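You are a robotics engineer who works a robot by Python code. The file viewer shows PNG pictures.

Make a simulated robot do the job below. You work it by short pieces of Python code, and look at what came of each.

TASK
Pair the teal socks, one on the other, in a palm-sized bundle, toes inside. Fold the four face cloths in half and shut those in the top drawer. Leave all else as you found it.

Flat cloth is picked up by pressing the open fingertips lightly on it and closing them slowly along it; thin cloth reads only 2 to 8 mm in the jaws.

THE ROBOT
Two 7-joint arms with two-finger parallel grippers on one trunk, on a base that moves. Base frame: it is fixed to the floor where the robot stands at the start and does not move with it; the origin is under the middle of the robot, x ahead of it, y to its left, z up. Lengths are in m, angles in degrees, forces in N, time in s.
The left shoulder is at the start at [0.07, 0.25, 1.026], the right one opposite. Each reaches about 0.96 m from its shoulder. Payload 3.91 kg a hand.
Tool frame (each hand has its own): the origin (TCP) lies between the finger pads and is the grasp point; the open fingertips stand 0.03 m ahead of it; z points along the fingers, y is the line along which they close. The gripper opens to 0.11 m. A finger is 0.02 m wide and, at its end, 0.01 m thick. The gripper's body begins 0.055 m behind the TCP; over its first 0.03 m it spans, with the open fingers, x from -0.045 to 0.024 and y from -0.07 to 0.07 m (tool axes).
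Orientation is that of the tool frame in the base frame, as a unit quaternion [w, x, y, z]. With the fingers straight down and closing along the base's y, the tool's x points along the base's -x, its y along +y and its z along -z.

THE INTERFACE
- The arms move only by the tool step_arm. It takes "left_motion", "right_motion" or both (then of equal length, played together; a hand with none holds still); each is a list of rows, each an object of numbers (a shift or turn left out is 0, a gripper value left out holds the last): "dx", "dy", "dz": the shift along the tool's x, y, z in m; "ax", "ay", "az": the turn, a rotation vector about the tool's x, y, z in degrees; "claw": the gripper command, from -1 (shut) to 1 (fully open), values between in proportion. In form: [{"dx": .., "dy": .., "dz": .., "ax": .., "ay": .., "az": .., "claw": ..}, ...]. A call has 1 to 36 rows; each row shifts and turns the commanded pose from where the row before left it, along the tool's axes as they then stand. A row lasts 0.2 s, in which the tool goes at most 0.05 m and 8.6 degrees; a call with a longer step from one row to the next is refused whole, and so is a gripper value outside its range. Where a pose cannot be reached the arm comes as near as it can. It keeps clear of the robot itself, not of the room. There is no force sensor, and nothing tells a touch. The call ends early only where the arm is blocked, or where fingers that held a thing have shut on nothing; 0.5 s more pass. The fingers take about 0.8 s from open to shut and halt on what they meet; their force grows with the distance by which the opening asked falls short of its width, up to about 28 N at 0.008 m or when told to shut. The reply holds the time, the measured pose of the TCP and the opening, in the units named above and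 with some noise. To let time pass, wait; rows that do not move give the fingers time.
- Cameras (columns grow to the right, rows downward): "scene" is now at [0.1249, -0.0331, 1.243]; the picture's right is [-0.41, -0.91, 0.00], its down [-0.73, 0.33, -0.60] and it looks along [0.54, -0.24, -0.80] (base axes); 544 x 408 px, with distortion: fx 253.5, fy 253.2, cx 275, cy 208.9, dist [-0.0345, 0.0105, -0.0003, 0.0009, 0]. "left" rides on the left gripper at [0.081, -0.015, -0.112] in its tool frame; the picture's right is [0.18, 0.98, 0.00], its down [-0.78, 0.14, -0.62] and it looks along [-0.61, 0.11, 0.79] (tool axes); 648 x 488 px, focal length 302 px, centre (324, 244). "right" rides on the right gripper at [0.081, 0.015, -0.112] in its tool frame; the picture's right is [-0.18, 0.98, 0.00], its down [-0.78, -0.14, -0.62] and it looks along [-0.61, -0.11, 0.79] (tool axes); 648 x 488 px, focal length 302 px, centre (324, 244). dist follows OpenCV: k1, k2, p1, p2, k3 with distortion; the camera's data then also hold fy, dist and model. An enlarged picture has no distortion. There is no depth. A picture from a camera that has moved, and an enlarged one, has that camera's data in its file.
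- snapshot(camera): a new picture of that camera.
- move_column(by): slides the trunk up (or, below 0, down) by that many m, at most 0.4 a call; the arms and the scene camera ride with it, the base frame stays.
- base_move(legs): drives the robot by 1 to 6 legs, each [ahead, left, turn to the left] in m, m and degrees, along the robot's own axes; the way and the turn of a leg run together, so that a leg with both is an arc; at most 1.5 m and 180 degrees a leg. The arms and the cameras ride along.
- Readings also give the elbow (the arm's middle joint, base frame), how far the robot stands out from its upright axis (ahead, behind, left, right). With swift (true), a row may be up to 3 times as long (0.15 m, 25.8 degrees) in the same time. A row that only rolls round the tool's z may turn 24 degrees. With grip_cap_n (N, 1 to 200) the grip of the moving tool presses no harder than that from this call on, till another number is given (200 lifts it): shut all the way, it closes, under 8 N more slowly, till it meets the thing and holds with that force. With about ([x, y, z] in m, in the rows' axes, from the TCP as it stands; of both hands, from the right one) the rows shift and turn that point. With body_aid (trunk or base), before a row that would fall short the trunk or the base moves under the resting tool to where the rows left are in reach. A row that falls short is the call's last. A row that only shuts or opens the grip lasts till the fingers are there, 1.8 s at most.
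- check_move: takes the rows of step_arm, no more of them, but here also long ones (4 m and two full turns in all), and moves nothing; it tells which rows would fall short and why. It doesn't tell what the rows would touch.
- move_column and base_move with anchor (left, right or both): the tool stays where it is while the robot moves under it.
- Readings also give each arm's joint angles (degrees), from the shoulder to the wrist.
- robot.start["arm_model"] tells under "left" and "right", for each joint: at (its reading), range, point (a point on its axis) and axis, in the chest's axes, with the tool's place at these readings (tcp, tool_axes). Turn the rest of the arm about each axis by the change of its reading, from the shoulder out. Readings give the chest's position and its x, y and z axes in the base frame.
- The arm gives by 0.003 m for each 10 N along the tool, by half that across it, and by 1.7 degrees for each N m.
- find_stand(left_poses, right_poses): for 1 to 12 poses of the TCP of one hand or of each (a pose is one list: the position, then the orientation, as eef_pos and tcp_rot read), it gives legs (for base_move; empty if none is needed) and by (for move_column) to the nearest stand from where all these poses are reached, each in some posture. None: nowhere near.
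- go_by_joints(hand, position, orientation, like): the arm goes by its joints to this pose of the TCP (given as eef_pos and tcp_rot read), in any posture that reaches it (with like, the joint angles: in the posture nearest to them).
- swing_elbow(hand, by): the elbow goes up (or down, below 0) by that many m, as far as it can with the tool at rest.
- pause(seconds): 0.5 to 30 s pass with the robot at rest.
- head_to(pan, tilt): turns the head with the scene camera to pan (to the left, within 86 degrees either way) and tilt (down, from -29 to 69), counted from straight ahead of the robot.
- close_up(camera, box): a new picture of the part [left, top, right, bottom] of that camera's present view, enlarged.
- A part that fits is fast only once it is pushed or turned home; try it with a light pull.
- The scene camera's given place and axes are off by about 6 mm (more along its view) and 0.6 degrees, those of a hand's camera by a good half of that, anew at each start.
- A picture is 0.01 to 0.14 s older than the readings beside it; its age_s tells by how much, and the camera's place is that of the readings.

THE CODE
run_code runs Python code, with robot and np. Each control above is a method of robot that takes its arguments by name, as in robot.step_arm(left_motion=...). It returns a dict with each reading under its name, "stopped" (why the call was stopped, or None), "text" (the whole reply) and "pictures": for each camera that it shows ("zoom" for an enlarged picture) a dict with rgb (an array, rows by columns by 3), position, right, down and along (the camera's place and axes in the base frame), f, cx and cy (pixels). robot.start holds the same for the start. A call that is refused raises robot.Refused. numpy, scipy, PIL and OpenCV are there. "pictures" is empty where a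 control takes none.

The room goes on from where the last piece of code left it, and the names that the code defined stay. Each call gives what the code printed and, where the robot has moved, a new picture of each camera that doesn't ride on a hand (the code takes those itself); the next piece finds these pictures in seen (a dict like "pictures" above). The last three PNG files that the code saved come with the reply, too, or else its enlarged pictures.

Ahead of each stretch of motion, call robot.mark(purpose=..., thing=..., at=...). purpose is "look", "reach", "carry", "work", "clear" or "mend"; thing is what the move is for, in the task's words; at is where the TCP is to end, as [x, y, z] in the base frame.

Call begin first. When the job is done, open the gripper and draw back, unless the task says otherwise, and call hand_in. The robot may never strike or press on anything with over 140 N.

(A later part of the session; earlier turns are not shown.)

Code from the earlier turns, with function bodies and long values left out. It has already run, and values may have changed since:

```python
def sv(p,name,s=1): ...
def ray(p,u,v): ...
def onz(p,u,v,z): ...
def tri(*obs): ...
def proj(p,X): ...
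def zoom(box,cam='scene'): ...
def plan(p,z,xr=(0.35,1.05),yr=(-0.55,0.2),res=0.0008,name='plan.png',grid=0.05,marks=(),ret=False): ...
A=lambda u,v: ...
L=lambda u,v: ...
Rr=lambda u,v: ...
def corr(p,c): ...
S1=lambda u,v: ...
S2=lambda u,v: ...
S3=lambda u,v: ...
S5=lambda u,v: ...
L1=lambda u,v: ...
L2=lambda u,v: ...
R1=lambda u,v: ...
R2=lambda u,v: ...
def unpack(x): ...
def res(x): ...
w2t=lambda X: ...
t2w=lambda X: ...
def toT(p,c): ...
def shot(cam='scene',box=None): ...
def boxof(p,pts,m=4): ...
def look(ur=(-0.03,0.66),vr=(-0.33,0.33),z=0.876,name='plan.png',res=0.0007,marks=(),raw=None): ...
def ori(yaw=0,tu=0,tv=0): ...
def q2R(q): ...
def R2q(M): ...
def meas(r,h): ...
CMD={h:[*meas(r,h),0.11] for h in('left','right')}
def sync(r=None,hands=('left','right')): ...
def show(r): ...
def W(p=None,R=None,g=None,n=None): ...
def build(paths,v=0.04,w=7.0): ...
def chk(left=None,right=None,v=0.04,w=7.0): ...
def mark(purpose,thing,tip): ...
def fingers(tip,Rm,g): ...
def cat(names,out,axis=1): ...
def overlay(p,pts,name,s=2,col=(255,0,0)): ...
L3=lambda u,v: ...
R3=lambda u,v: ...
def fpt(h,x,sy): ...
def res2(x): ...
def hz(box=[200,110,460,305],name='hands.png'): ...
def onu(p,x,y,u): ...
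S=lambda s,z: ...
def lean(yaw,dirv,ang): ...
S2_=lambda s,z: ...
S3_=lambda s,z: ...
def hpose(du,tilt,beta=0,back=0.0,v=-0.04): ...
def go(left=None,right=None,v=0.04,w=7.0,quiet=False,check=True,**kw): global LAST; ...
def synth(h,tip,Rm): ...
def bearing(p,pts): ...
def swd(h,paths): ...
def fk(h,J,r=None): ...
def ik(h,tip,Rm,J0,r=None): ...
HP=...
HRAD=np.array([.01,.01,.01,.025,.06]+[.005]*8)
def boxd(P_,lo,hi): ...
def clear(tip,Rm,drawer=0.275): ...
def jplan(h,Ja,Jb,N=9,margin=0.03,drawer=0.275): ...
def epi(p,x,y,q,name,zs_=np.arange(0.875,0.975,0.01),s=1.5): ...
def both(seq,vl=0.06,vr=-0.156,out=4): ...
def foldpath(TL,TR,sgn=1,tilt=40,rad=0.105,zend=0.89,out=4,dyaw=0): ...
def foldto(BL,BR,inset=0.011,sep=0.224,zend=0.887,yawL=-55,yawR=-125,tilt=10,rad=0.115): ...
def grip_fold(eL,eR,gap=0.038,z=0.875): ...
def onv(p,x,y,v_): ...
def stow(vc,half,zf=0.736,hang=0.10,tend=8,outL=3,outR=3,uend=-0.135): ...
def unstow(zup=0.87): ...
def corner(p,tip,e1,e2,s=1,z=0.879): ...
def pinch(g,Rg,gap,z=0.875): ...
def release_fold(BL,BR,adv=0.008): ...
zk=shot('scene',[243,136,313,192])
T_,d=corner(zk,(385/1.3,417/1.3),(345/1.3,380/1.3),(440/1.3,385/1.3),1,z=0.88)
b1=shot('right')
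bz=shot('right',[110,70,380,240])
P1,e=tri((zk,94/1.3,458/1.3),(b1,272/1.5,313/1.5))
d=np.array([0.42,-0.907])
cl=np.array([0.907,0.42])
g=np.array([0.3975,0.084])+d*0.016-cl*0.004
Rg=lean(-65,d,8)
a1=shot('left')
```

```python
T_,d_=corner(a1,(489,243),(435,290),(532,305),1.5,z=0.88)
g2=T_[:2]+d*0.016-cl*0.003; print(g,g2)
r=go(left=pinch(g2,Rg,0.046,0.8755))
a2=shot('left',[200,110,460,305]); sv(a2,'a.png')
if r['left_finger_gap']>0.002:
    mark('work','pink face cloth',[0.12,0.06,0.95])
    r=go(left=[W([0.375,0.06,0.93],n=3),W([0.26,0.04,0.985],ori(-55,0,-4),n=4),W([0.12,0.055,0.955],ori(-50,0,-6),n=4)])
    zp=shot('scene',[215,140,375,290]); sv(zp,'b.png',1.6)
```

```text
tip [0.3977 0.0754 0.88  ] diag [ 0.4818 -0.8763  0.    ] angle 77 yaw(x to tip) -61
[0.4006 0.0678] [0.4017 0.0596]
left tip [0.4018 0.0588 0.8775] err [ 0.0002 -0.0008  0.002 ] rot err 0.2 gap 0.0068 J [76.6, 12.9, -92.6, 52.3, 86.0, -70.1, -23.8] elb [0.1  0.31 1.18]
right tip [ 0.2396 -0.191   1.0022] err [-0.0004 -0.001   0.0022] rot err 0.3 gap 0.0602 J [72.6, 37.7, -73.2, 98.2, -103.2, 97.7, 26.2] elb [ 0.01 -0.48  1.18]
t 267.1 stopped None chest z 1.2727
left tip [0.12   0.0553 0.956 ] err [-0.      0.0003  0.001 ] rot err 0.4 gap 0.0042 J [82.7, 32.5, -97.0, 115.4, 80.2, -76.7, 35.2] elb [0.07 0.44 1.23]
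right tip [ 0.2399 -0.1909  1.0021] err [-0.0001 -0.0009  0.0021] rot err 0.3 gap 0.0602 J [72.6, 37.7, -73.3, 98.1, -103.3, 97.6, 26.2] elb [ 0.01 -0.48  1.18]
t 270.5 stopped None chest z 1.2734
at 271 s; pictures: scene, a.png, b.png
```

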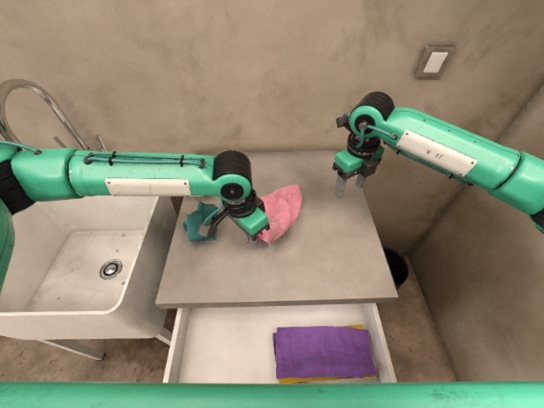

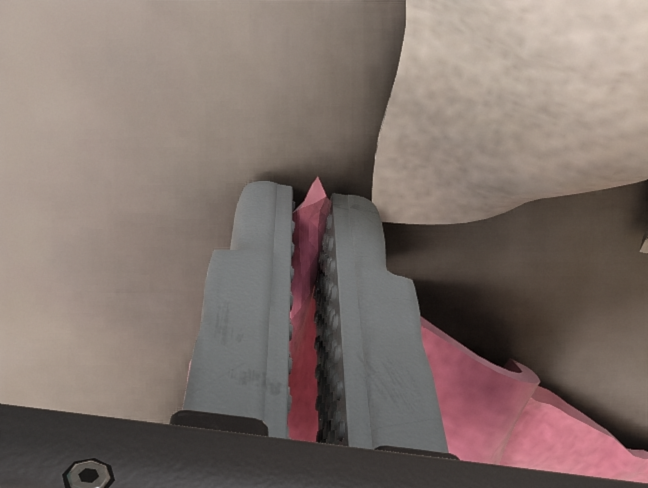

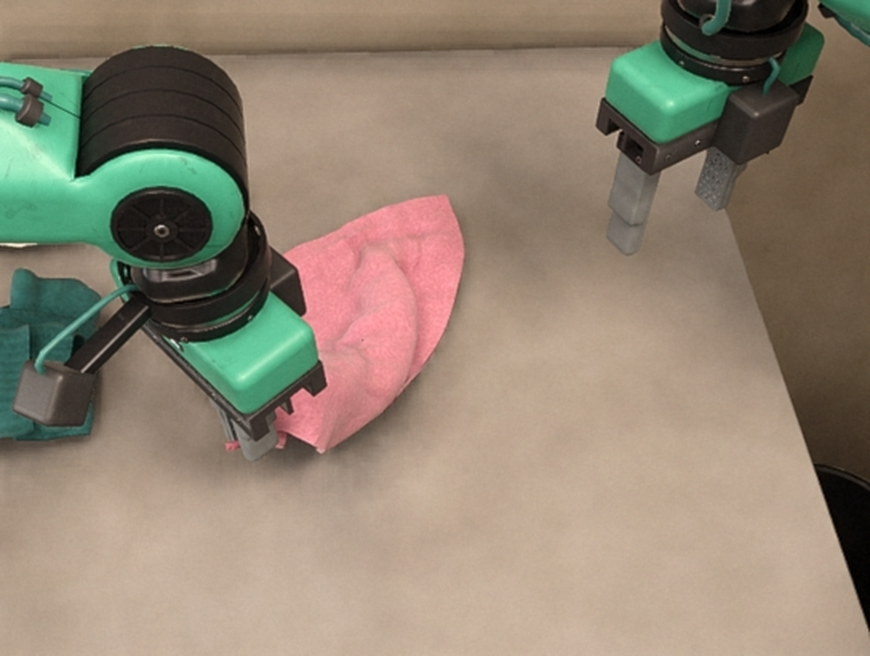

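```python
zp=shot('scene',[232,178,312,253]); sv(zp,'z.png',1.8)
a1=shot('left'); sv(a1,'a.png',1.5)
```

```text
at 271 s; pictures: z.png, a.png
```

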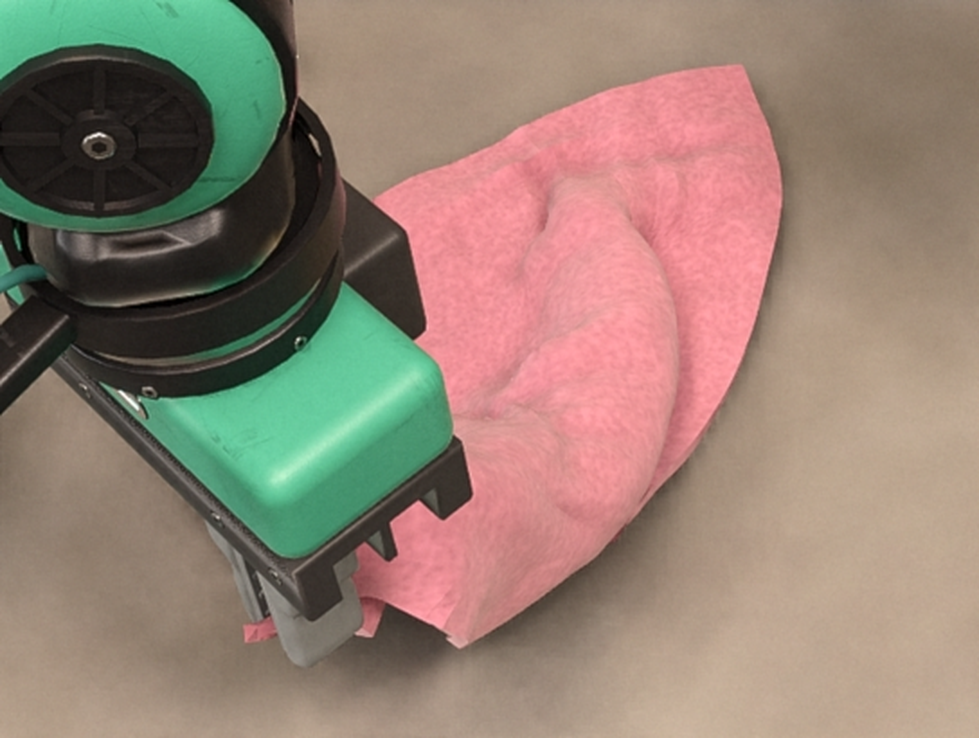

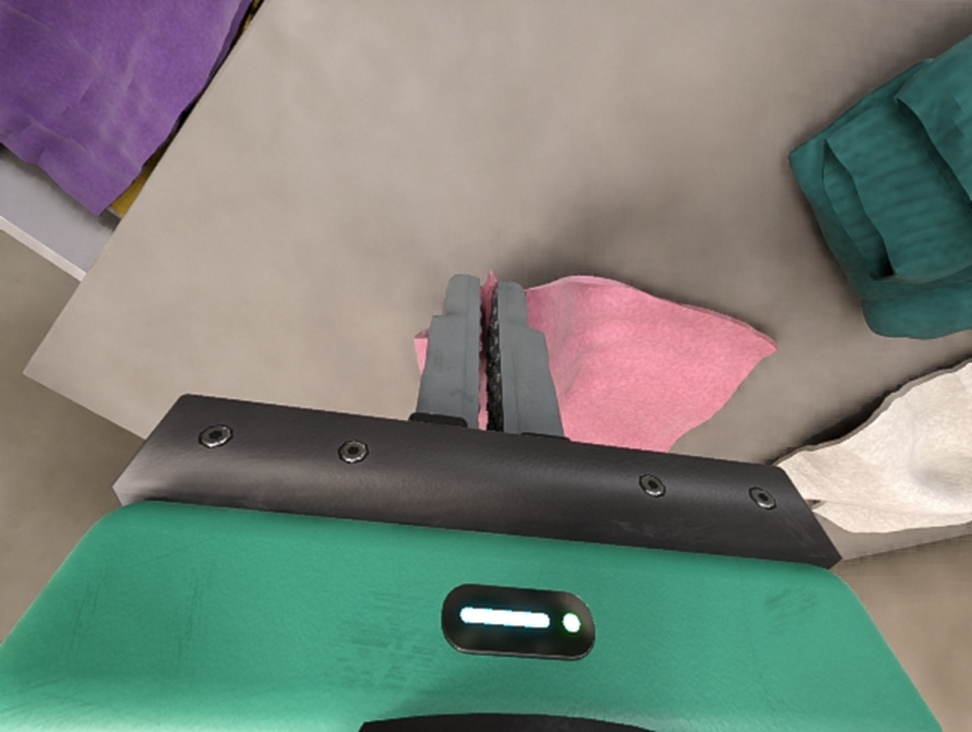

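```python
print(onz(zp,372/1.8,637/1.8,0.88))
r=go(left=[W([0.135,0.095,1.0],ori(-70,0,-10),n=3),W([0.16,0.135,1.035],ori(-85,0,-12),n=3)])
zp=shot('scene',[205,160,345,285]); sv(zp,'z.png',1.8)
```

```text
[0.1611 0.045  0.88  ]
left tip [0.1595 0.1355 1.0347] err [-0.0005  0.0005 -0.0003] rot err 0.2 gap 0.0042 J [88.5, 46.7, -91.7, 115.8, 91.9, -76.5, -14.9] elb [0.01 0.52 1.27]
right tip [ 0.2399 -0.1904  1.0022] err [-0.0001 -0.0004  0.0022] rot err 0.3 gap 0.0602 J [72.5, 37.7, -73.3, 98.1, -103.3, 97.6, 26.1] elb [ 0.01 -0.48  1.18]
t 272.9 stopped None chest z 1.274
at 273 s; pictures: scene, z.png
```

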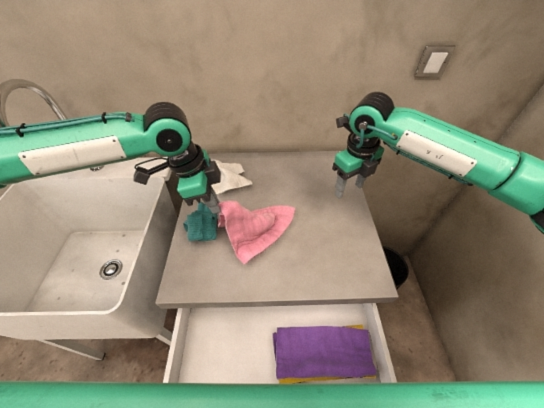

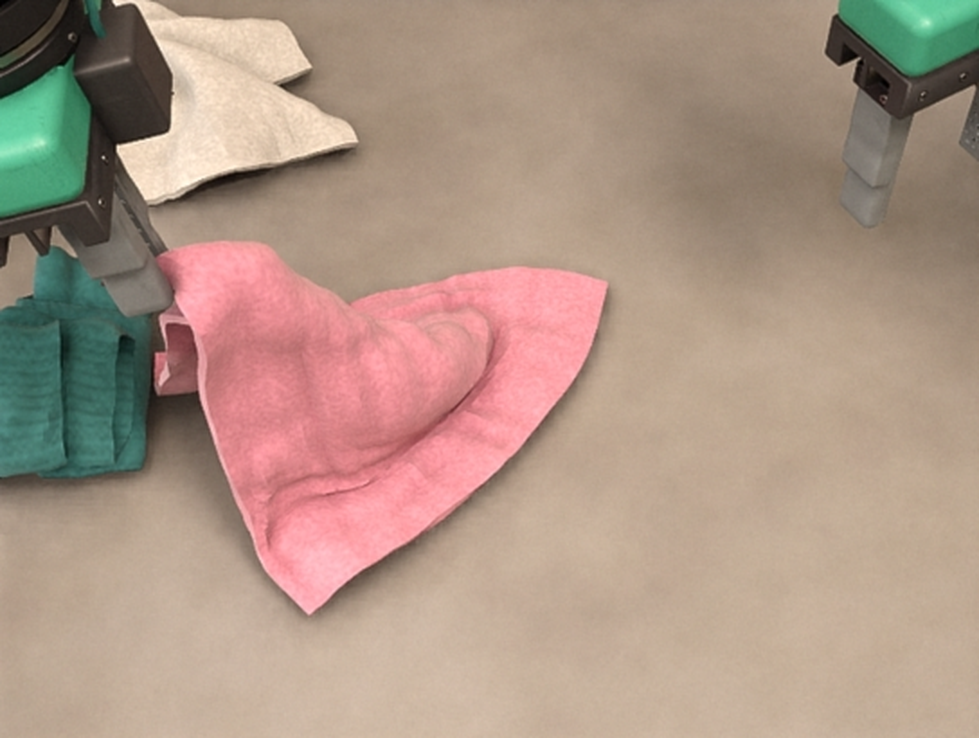

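```python
T_,d=corner(zp,(310,613),(263,565),(360,573),1.8,z=0.88); d=d[:2]
yawg=np.degrees(np.arctan2(d[1],d[0]))-180; g=T_[:2]+d*0.017
for t in(20,30):
    Rg=lean(yawg,d,t)
    chk(right=[W([0.12,-0.03,0.97],lean(yawg,d,t*0.7),0.06),W([*(g-d*0.02),0.92],Rg),W([*g,0.878])])
def handpts(tip,Rm): return np.array(tip)+HP@Rm.T
A_=handpts(*CMD['left'][:2]); B_=handpts([*g,0.88],lean(yawg,d,28))
print(np.min(np.linalg.norm(A_[:,None]-B_[None],axis=2)-HRAD[:,None]-HRAD[None]))
```

```text
tip [0.0966 0.086  0.88  ] diag [ 0.9988 -0.0488  0.    ] angle 91 yaw(x to tip) -3
12 rows: every row is in reach
12 rows: every row is in reach
0.030751822014668542
at 273 s; pictures: scene
```

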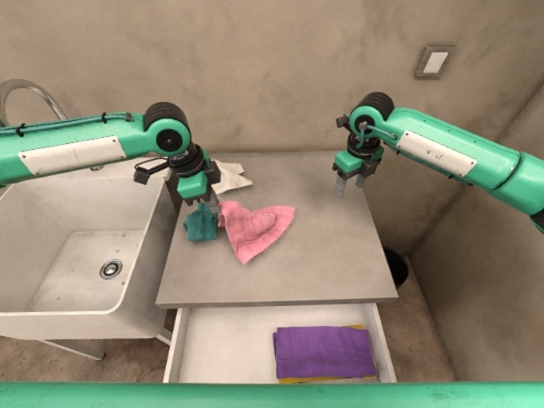

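```python
g=T_[:2]+d*0.024; Rg=lean(yawg,d,26)
mark('reach','pink face cloth',[*g,0.879])
r=go(right=[W([0.11,-0.04,0.945],lean(yawg,d,20),0.066),W([*(g-d*0.016+[0,-0.01]),0.91],Rg,n=4),W([*(g-d*0.01),0.9],n=1)])
b1=shot('right'); overlay(b1,fingers([*g,0.88],Rg,0.066),'r.png',1.5)
```

```text
left tip [0.1597 0.1366 1.0349] err [-0.0003  0.0016 -0.0001] rot err 0.2 gap 0.0042 J [88.6, 46.7, -91.7, 115.8, 91.9, -76.5, -14.8] elb [0.01 0.52 1.27]
right tip [0.1114 0.0846 0.9012] err [ 0.0007 -0.0006  0.0012] rot err 0.4 gap 0.0662 J [67.2, 5.7, -96.9, 107.9, -139.8, 95.7, 104.3] elb [ 0.07 -0.28  1.12]
t 276.3 stopped None chest z 1.2737
at 276 s; pictures: scene, r.png
```

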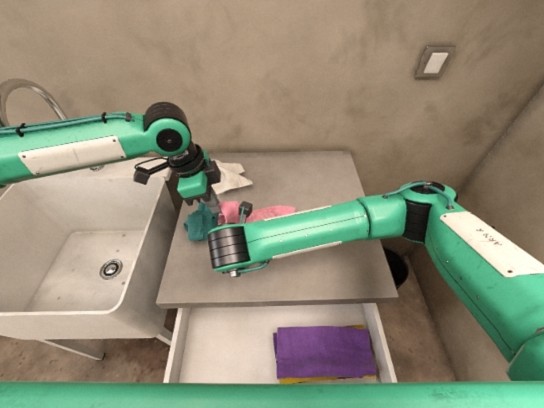

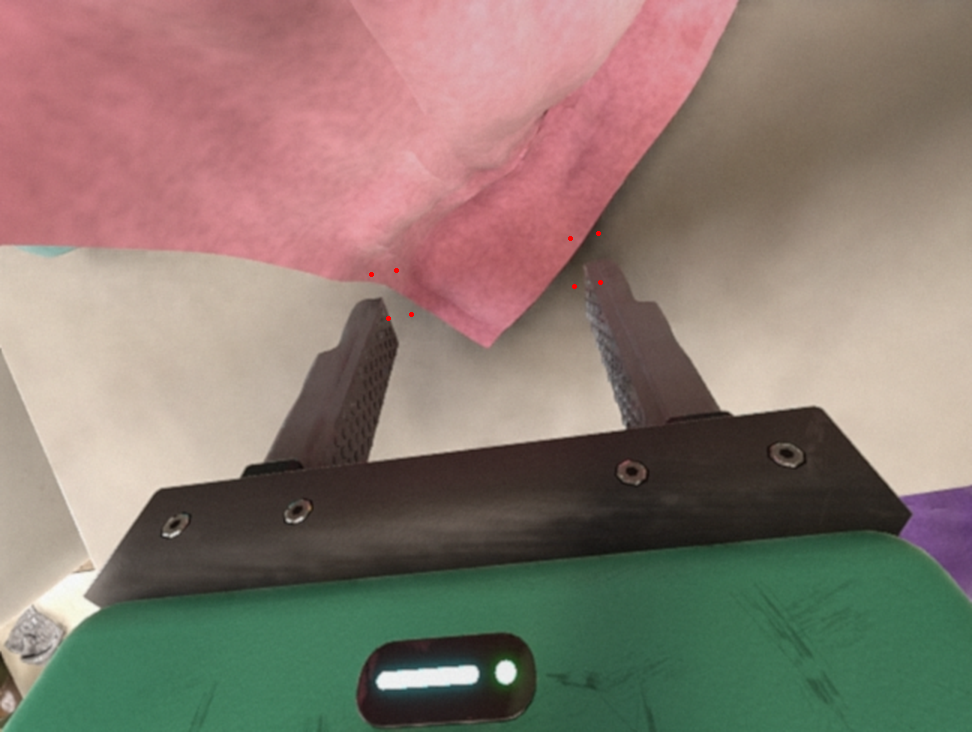

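```python
r=go(right=[W([*g,0.886],n=2),W([*g,0.878],n=1),W(g=0.012,n=6),W(g=0.0,n=2),W(n=1)])
b=shot('right',[200,110,460,305]); sv(b,'a.png')
if r['right_finger_gap']>0.002:
    mark('work','pink face cloth',[0.04,0.075,1.145])
    r=go(left=[W([0.16,0.135,1.055],n=3),W([0.12,0.115,1.11],ori(-90,0,-8)),W([0.04,0.075,1.145],ori(-90,0,-4),n=4)],
         right=[W([0.105,0.03,0.925],ori(-170,20,3)),W([0.08,-0.075,1.05],ori(-130,6,6)),W([0.04,-0.143,1.145],ori(-90,0,4))])
    ys=shot('scene',[190,140,390,320]); sv(ys,'ys.png',1.8)
    a1,b1=hz([0,0,648,488])
```

```text
left tip [0.1595 0.1365 1.0349] err [-0.0005  0.0015 -0.0001] rot err 0.2 gap 0.0042 J [88.6, 46.7, -91.7, 115.8, 91.9, -76.5, -14.8] elb [0.01 0.52 1.27]
right tip [0.1215 0.0846 0.8796] err [ 0.0009 -0.0002  0.0016] rot err 0.3 gap 0.0064 J [66.0, 6.1, -98.0, 105.2, -141.6, 92.8, 103.2] elb [ 0.07 -0.28  1.11]
t 289.9 stopped None chest z 1.2737
left tip [0.0402 0.075  1.1458] err [ 0.0002 -0.      0.0008] rot err 0.6 gap 0.0042 J [101.8, 35.6, -85.4, 128.9, 104.2, -88.3, 5.8] elb [0.05 0.46 1.34]
right tip [ 0.0392 -0.1428  1.1463] err [-0.0008  0.0002  0.0013] rot err 0.6 gap 0.0061 J [94.8, 44.6, -77.5, 131.7, -77.2, 95.4, -2.6] elb [-0.01 -0.52  1.3 ]
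t 294.0 stopped None chest z 1.2731
at 296 s; pictures: scene, a.png, ys.png, hands.png
```

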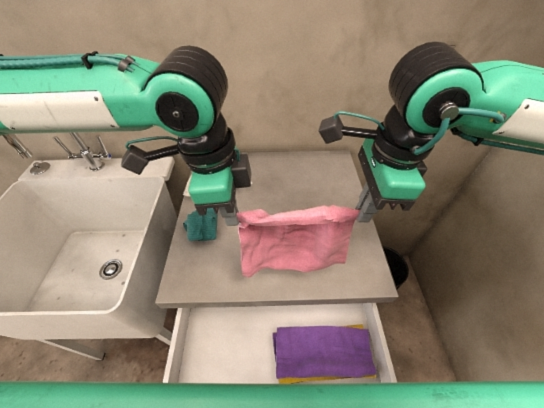

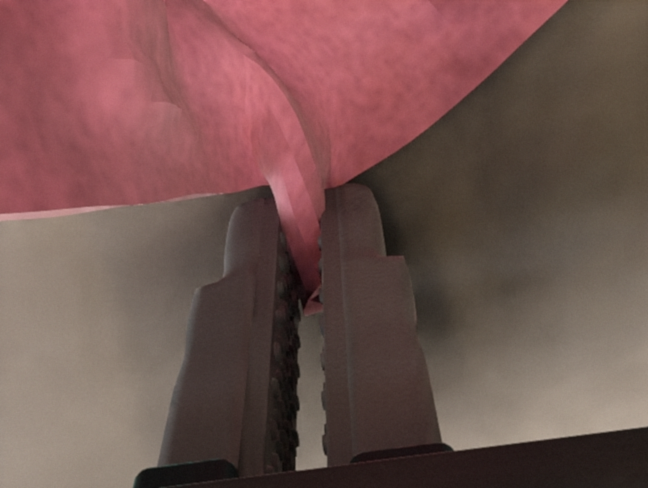

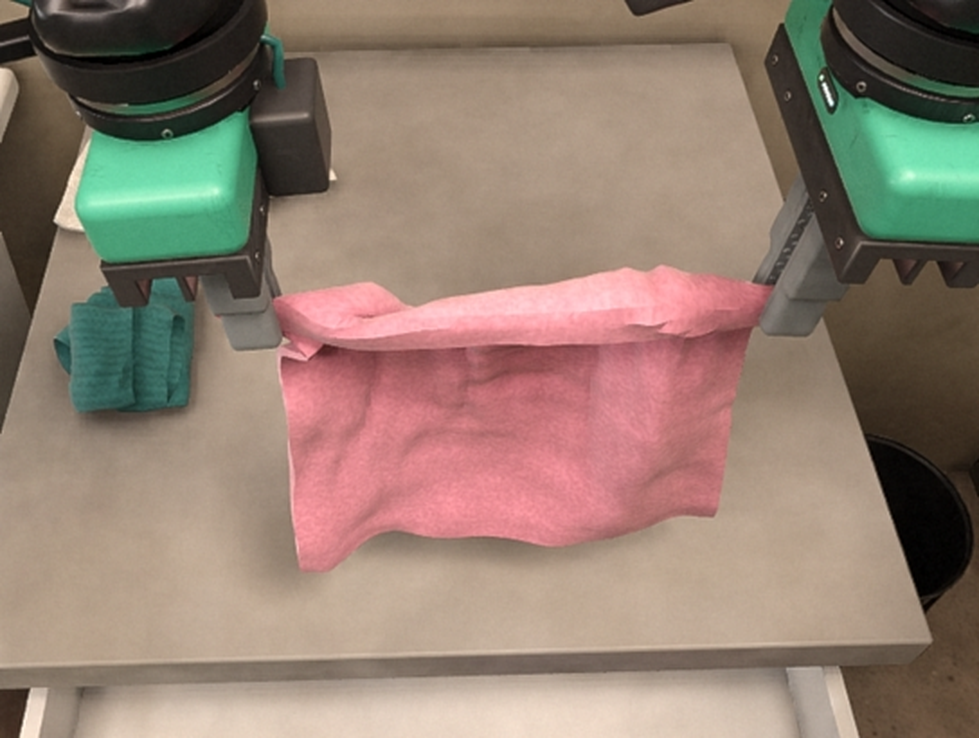

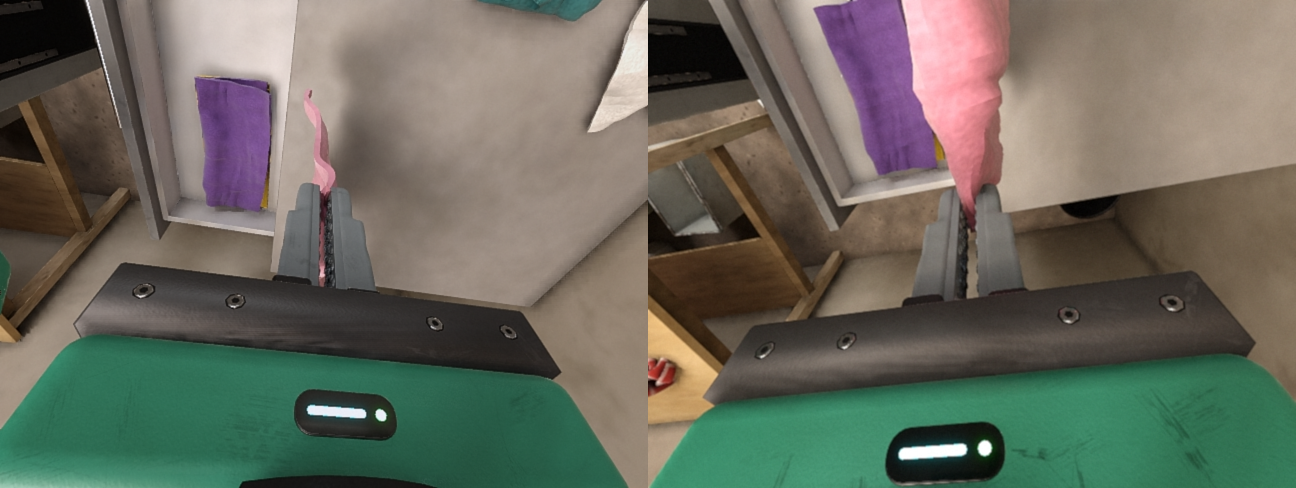

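```python
seq=[(-0.03,1.125,-15,3),(-0.045,1.06,-20,3),(-0.01,1.0,-12,3),(0.08,0.975,-4,4),(0.17,0.965,0,4),(0.245,0.962,0,3)]
r=go(*both(seq,vl=0.075,vr=-0.143))
ys=shot('scene',[200,180,370,308]); sv(ys,'ys.png',1.8)
a1,b1=hz([0,0,648,488])
```

```text
left tip [0.2452 0.0742 0.9613] err [ 0.0002 -0.0008 -0.0007] rot err 0.6 gap 0.0042 J [85.8, 28.8, -97.4, 94.0, 87.5, -76.8, -23.2] elb [0.08 0.42 1.24]
right tip [ 0.245  -0.142   0.9632] err [0.     0.001  0.0012] rot err 0.2 gap 0.0041 J [79.5, 34.5, -88.3, 95.2, -97.1, 82.9, -30.8] elb [ 0.03 -0.46  1.21]
t 303.3 stopped None chest z 1.2729
at 303 s; pictures: scene, ys.png, hands.png
```

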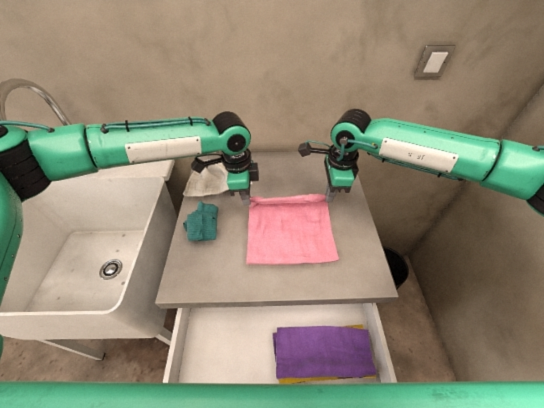

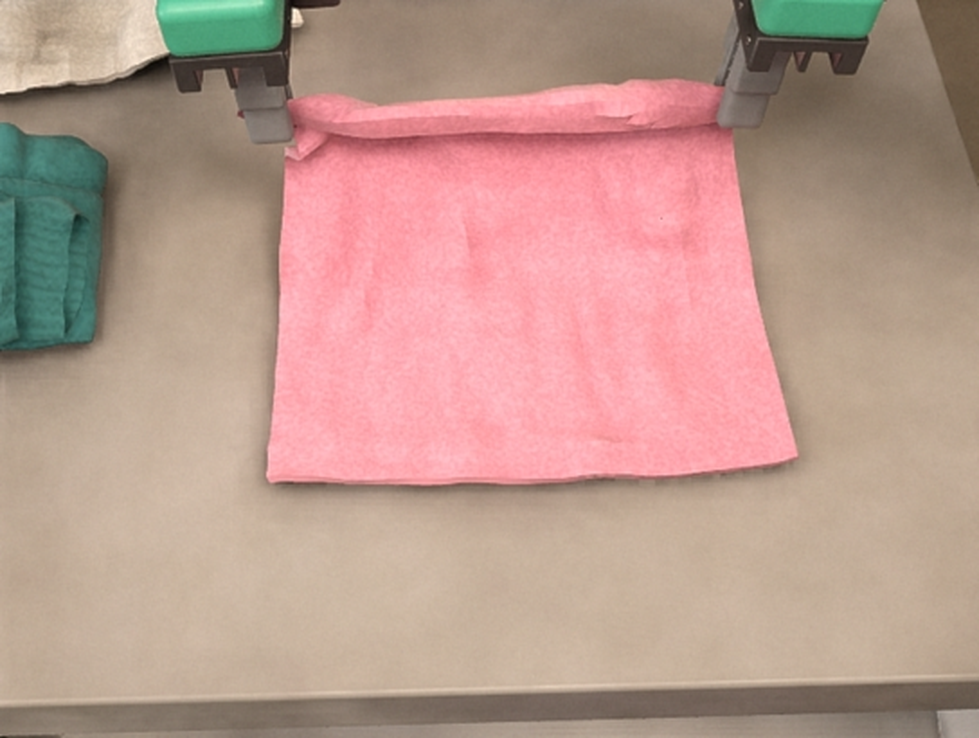

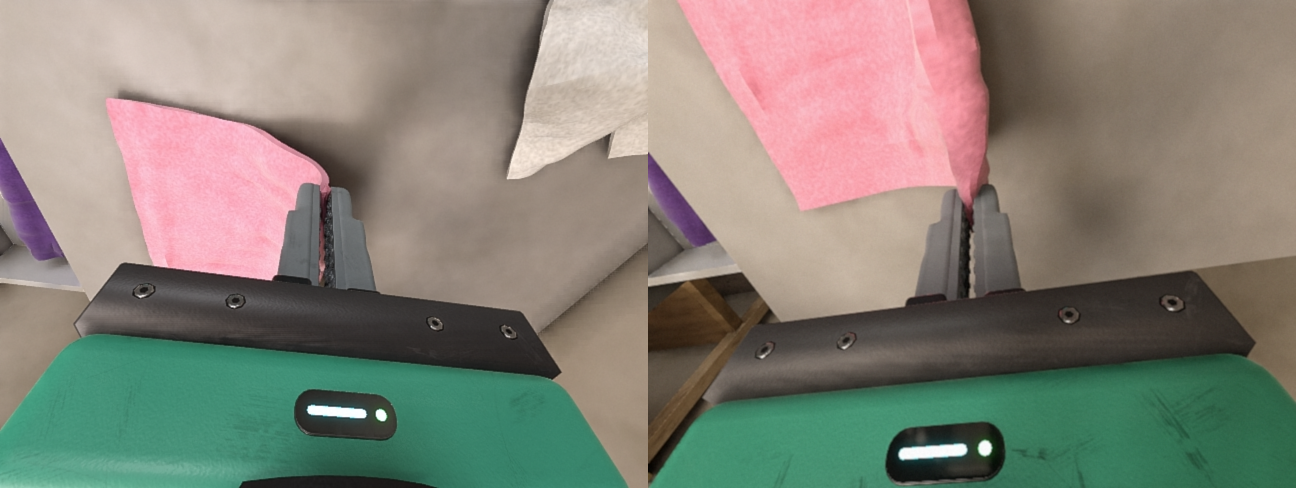

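```python
BL=(onz(ys,269/1.8,480/1.8,0.88)+onz(a1,107,98,0.88))/2; BR=(onz(ys,798/1.8,457/1.8,0.88)+onz(b1,154,210,0.88))/2; print(BL,BR,np.linalg.norm(BL-BR))
LP,RP=foldto(BL,BR,inset=0.004,sep=0.214,tilt=-15,yawL=-50,yawR=-130,zend=0.89); print(LP[-1]['p'],RP[-1]['p'])
mark('work','pink face cloth',LP[-1]['p'])
r=go(LP,RP)
ys=shot('scene',[210,190,380,318]); sv(ys,'ys.png',1.8)
_=hz([150,70,510,340])
```

```text
[0.0954 0.0774 0.88  ] [ 0.0978 -0.165   0.88  ] 0.24238943155903273
[0.0995 0.0632 0.89  ] [ 0.1017 -0.1508  0.89  ]
left tip [0.0977 0.0614 0.8902] err [-0.0018 -0.0018  0.0002] rot err 0.6 gap 0.0041 J [79.2, 27.7, -102.7, 104.5, 91.3, -77.9, 28.1] elb [0.08 0.41 1.2 ]
right tip [ 0.1008 -0.1511  0.8915] err [-0.0009 -0.0003  0.0015] rot err 0.2 gap 0.0042 J [71.4, 38.2, -92.6, 107.5, -94.6, 86.5, 17.4] elb [ 0.01 -0.49  1.17]
t 306.1 stopped None chest z 1.2739
at 306 s; pictures: scene, ys.png, hands.png
```

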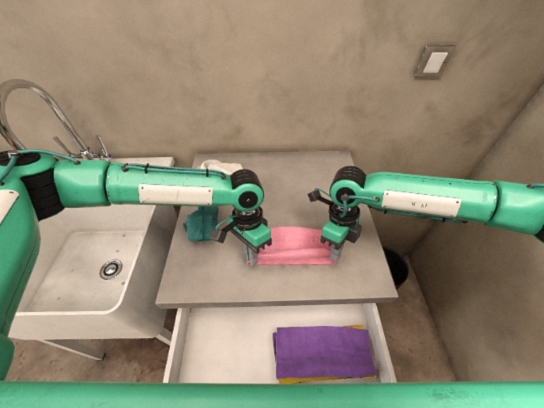

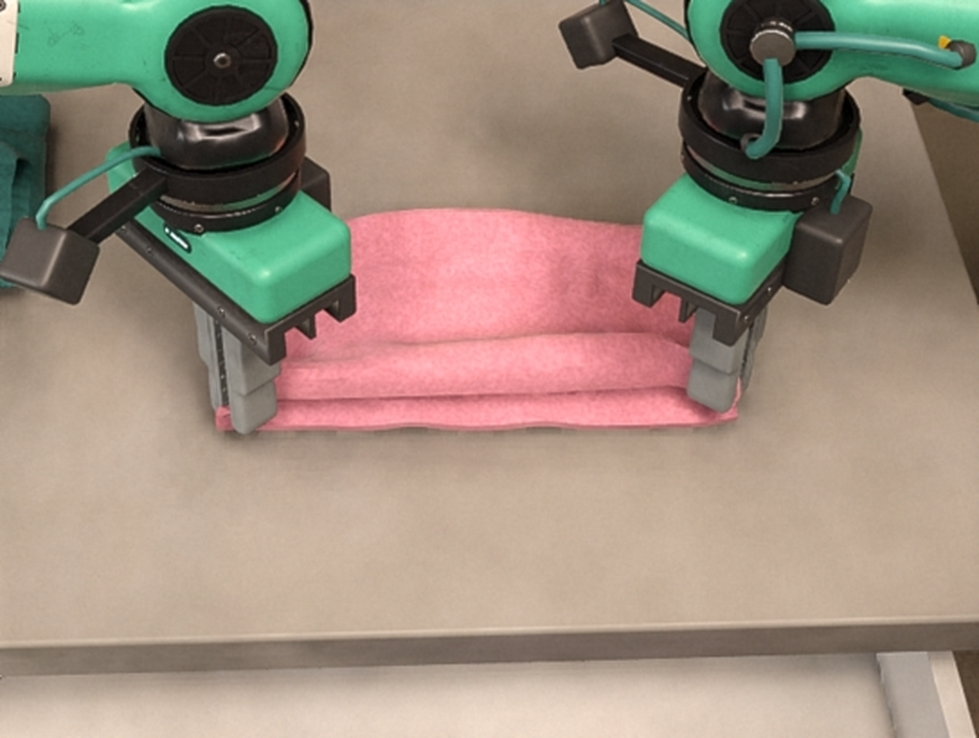

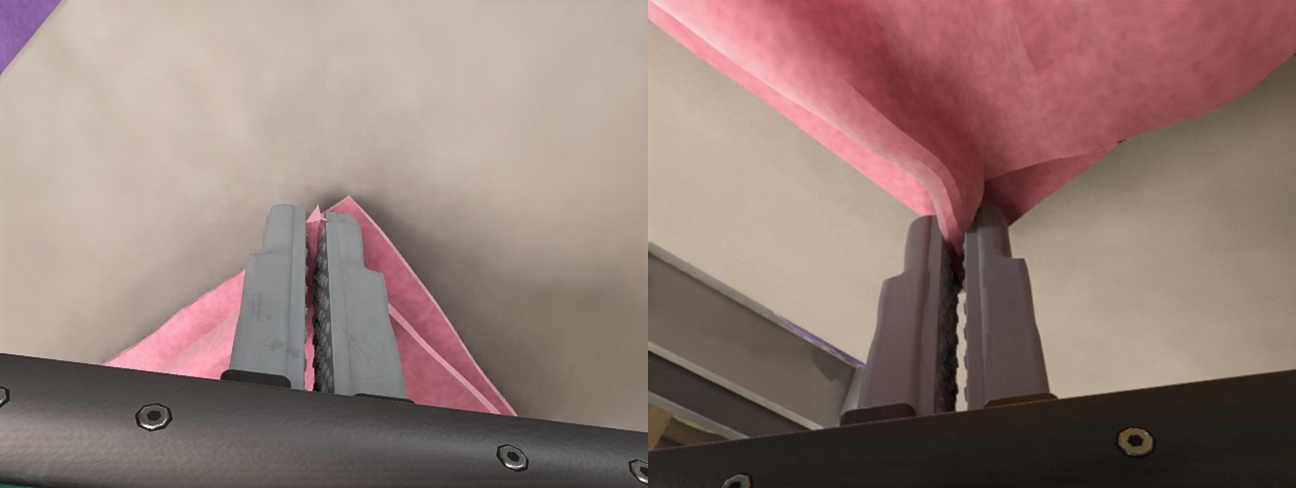

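```python
mark('clear','pink face cloth',[0.22,0.05,0.955])
r=go(*release_fold(BL,BR,adv=-0.005))
q1=look((0.03,0.3),(-0.22,0.13),z=0.882,res=0.0004)
a1,b1=hz([0,0,648,488])
```

```text
left tip [0.2156 0.0486 0.9552] err [-0.     -0.0008  0.0002] rot err 0.3 gap 0.0406 J [85.5, 24.1, -98.4, 93.7, 89.1, -81.1, -18.3] elb [0.09 0.39 1.24]
right tip [ 0.2172 -0.1357  0.9564] err [-0.0003 -0.001   0.0014] rot err 0.2 gap 0.0408 J [79.6, 32.7, -90.0, 96.5, -95.9, 87.1, -28.1] elb [ 0.04 -0.45  1.21]
t 309.4 stopped None chest z 1.2743
at 309 s; pictures: scene, plan.png, hands.png
```

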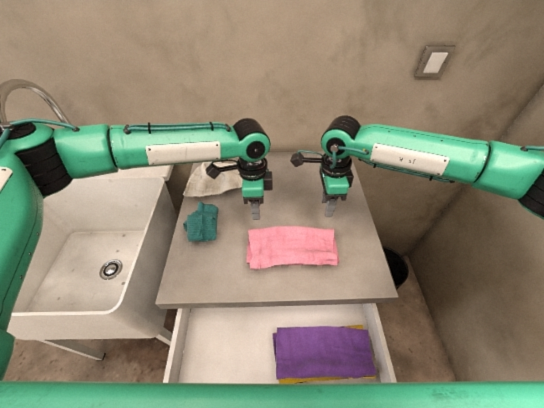

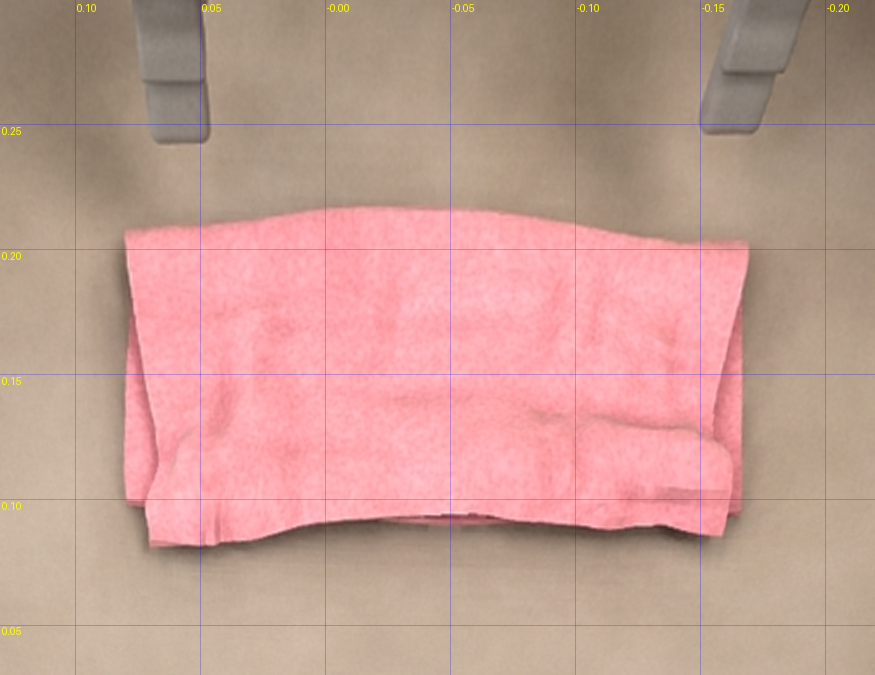

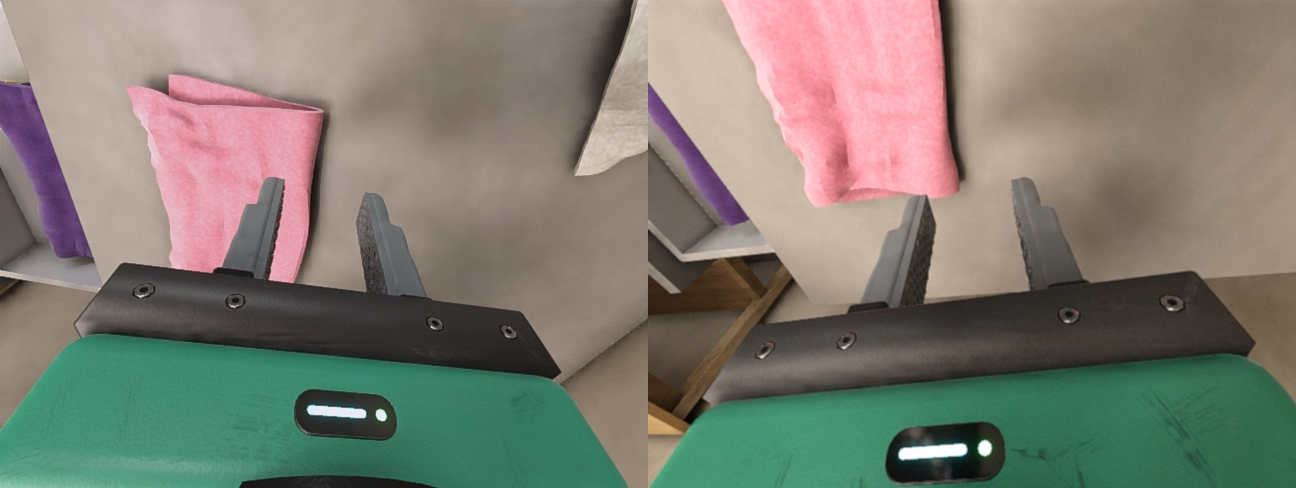

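```python
mark('reach','folded pink face cloth',[0.195,0.049,0.876])
r=go(*grip_fold((0.2085,0.049),(0.2025,-0.138)))
_=hz(name='h1.png')
if min(r['left_finger_gap'],r['right_finger_gap'])>0.003:
    mark('carry','folded pink face cloth',[-0.13,0.22,0.75])
    Lp,Rp=both([(0.17,0.935,0,3),(0.11,0.995,0,3),(0.02,1.0,-8,3),(-0.03,0.985,-15,2)],out=3)
    for wl,wr,vc in zip(Lp,Rp,(-0.04,-0.01,0.045,0.075)): wl['p'][1]=vc+0.093; wr['p'][1]=vc-0.093
    r=go(Lp,Rp)
    _=hz([0,0,648,488])
```

```text
STOPPED/SHORT t: 312.2
left_eef_pos: [0.6443, -0.1375, 0.9095]
left_tcp_rot: [-0.042, 0.631, 0.773, -0.06]
left_finger_gap: 0.0146
left_joint angles: [79.0, 23.1, -101.2, 91.4, 87.2, -77.3, -21.5]
left_elbow: [0.4651, 0.164, 1.2003]
right_eef_pos: [0.6817, -0.3208, 0.9101]
right_tcp_rot: [-0.043, 0.633, 0.771, -0
left tip [0.1888 0.0481 0.8798] err [ 0.0023 -0.0016  0.0048] rot err 0.5 gap 0.0146 J [79.0, 23.1, -101.2, 91.4, 87.2, -77.3, -21.5] elb [0.09 0.38 1.2 ]
right tip [ 0.1828 -0.1387  0.8804] err [ 0.0023 -0.0014  0.0054] rot err 0.3 gap 0.0151 J [73.0, 32.9, -92.9, 96.1, -98.6, 83.2, -25.5] elb [ 0.03 -0.46  1.17]
t 312.2 stopped stopped in row 10 (left hand): the held thing left the tool; the commanded pose is now the measured one chest z 1.2748
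Traceback (most recent call last):
  File "code109", line 3, in <module>
    r=go(*grip_fold((0.2085,0.049),(0.2025,-0.138)))
  File "code54", line 16, in go
    print('STOPPED/SHORT',r['text'][:300]); show(r); sync(r,list(rows)); raise RuntimeError('stopped')
                                                                         ^^^^^^^^^^^^^^^^^^^^^^^^^^^^^
RuntimeError: stopped
at 312 s; pictures: scene
```

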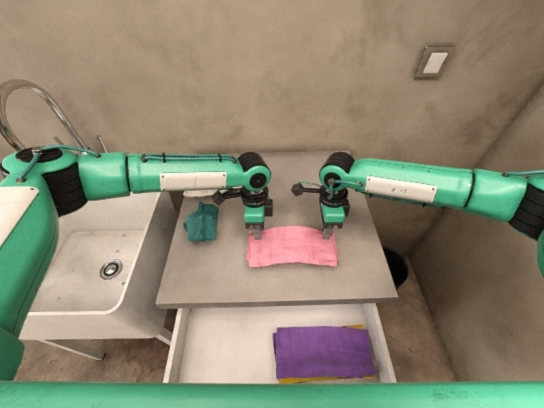

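```python
_=hz(name='h1.png')
```

```text
at 312 s; pictures: h1.png
```

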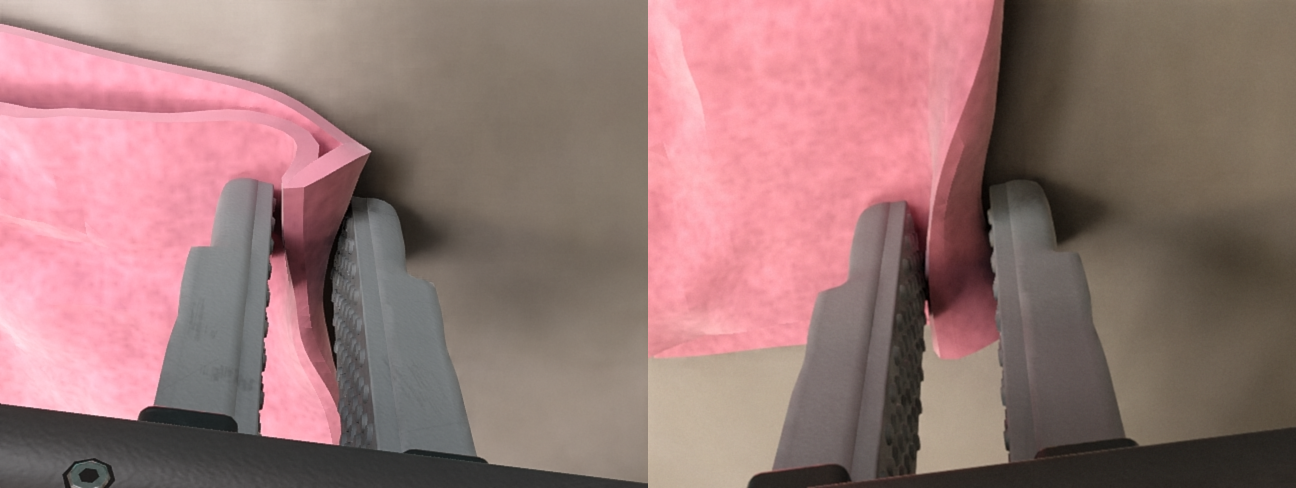

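```python
CMD['left'][2]=0.015; CMD['right'][2]=0.015
pL=CMD['left'][0].copy(); pR=CMD['right'][0].copy()
r=go([W(pL+[0,0,-0.001],g=0.0,n=2),W(n=1)],[W(pR+[0,0,-0.001],g=0.0),W()])
if min(r['left_finger_gap'],r['right_finger_gap'])>0.003:
    mark('carry','folded pink face cloth',[-0.13,0.22,0.75])
    Lp,Rp=both([(0.17,0.935,0,3),(0.11,0.995,0,3),(0.02,1.0,-8,3),(-0.03,0.985,-15,2)],out=3)
    for wl,wr,vc in zip(Lp,Rp,(-0.04,-0.01,0.045,0.075)): wl['p'][1]=vc+0.093; wr['p'][1]=vc-0.093
    r=go(Lp,Rp)
    _=hz([0,0,648,488])
```

```text
left tip [0.1885 0.0482 0.8798] err [-0.0002  0.0001  0.001 ] rot err 0.1 gap 0.0082 J [78.9, 23.1, -101.1, 91.3, 87.3, -77.2, -21.7] elb [0.09 0.38 1.2 ]
right tip [ 0.1829 -0.1386  0.8805] err [0.0001 0.0001 0.0011] rot err 0.2 gap 0.0085 J [72.9, 32.8, -92.8, 95.9, -98.5, 83.1, -25.7] elb [ 0.03 -0.45  1.17]
t 318.1 stopped None chest z 1.275
left tip [-0.0295  0.1699  0.9832] err [ 0.0005  0.0019 -0.0018] rot err 0.3 gap 0.007 J [84.6, 51.3, -99.6, 136.6, 92.6, -80.7, -4.2] elb [-0.01  0.55  1.25]
right tip [-0.0305 -0.0173  0.9832] err [-0.0005  0.0007 -0.0018] rot err 0.3 gap 0.0079 J [75.0, 23.8, -89.0, 125.1, -90.2, 88.0, 9.3] elb [ 0.06 -0.4   1.18]
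t 321.4 stopped None chest z 1.2747
at 322 s; pictures: scene, hands.png
```

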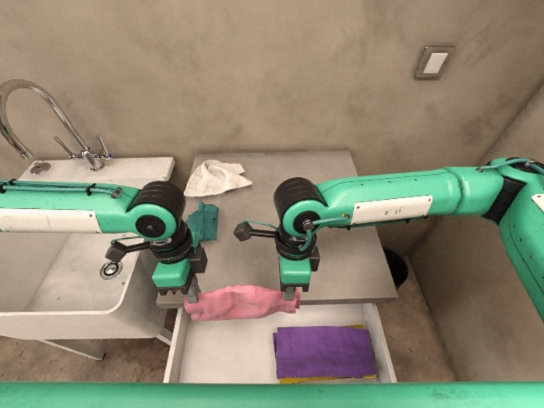

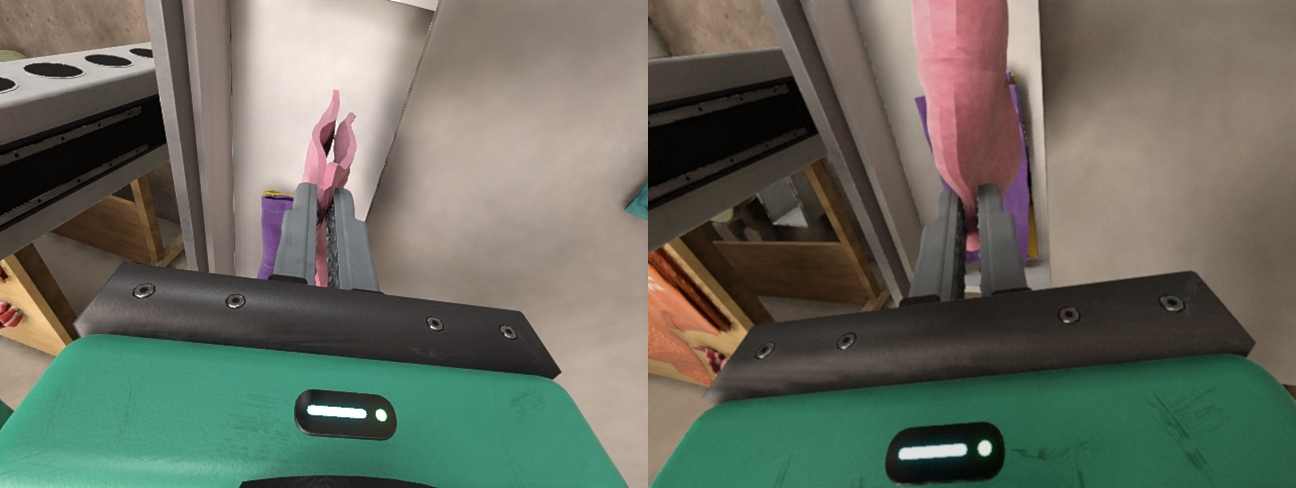

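```python
sync()
LP,RP=stow(0.124,0.093,zf=0.738,tend=5,uend=-0.13,hang=0.098)
r=go(LP,RP)
_=hz([0,0,648,488],'h1.png')
def unstow(zup=0.87,dv=(0.0,0.0)):
    o=[]
    for h,ot,d_ in(('left',-3,dv[0]),('right',3,dv[1])):
        p=CMD[h][0].copy()
        o.append([W(p+[-0.004,0,0.004],g=0.026,n=2),W(p+[-0.012,0,0.035],ori(-90,0,ot),n=2),W([-0.095,p[1]+d_,zup],ori(-90,-10,ot),0.04,n=4)])
    return o
mark('clear','folded pink face cloth',[-0.095,0.22,0.87])
r=go(*unstow())
a1,b1=hz([0,0,648,488])
plan(b1,0.745,(-0.22,0.04),(-0.05,0.27),0.0005,'a.png'); plan(a1,0.745,(-0.22,0.04),(-0.05,0.27),0.0005,'b.png'); cat(['b.png','a.png'],'ab.png')
```

```text
left tip [-0.1303  0.2173  0.752 ] err [-0.0003  0.0003 -0.    ] rot err 0.2 gap 0.0067 J [49.5, 55.1, -119.6, 135.4, 18.7, -69.1, 12.8] elb [-0.1   0.57  1.11]
right tip [-0.1291  0.0301  0.7519] err [ 0.0009 -0.0009 -0.0001] rot err 0.2 gap 0.0079 J [53.8, 10.2, -117.3, 118.8, -143.4, 82.7, 30.2] elb [ 0.02 -0.31  1.03]
t 326.7 stopped None chest z 1.2745
left tip [-0.0945  0.216   0.8694] err [ 0.0005 -0.001  -0.0006] rot err 0.4 gap 0.0398 J [69.2, 59.4, -111.4, 141.6, 61.6, -72.6, -1.8] elb [-0.07  0.58  1.19]
right tip [-0.094   0.03    0.8699] err [ 0.001  -0.001  -0.0001] rot err 0.3 gap 0.0404 J [63.8, 14.2, -101.4, 123.5, -112.8, 84.0, 20.0] elb [ 0.05 -0.33  1.1 ]
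t 329.5 stopped None chest z 1.2751
at 330 s; pictures: scene, h1.png, hands.png, ab.png
```

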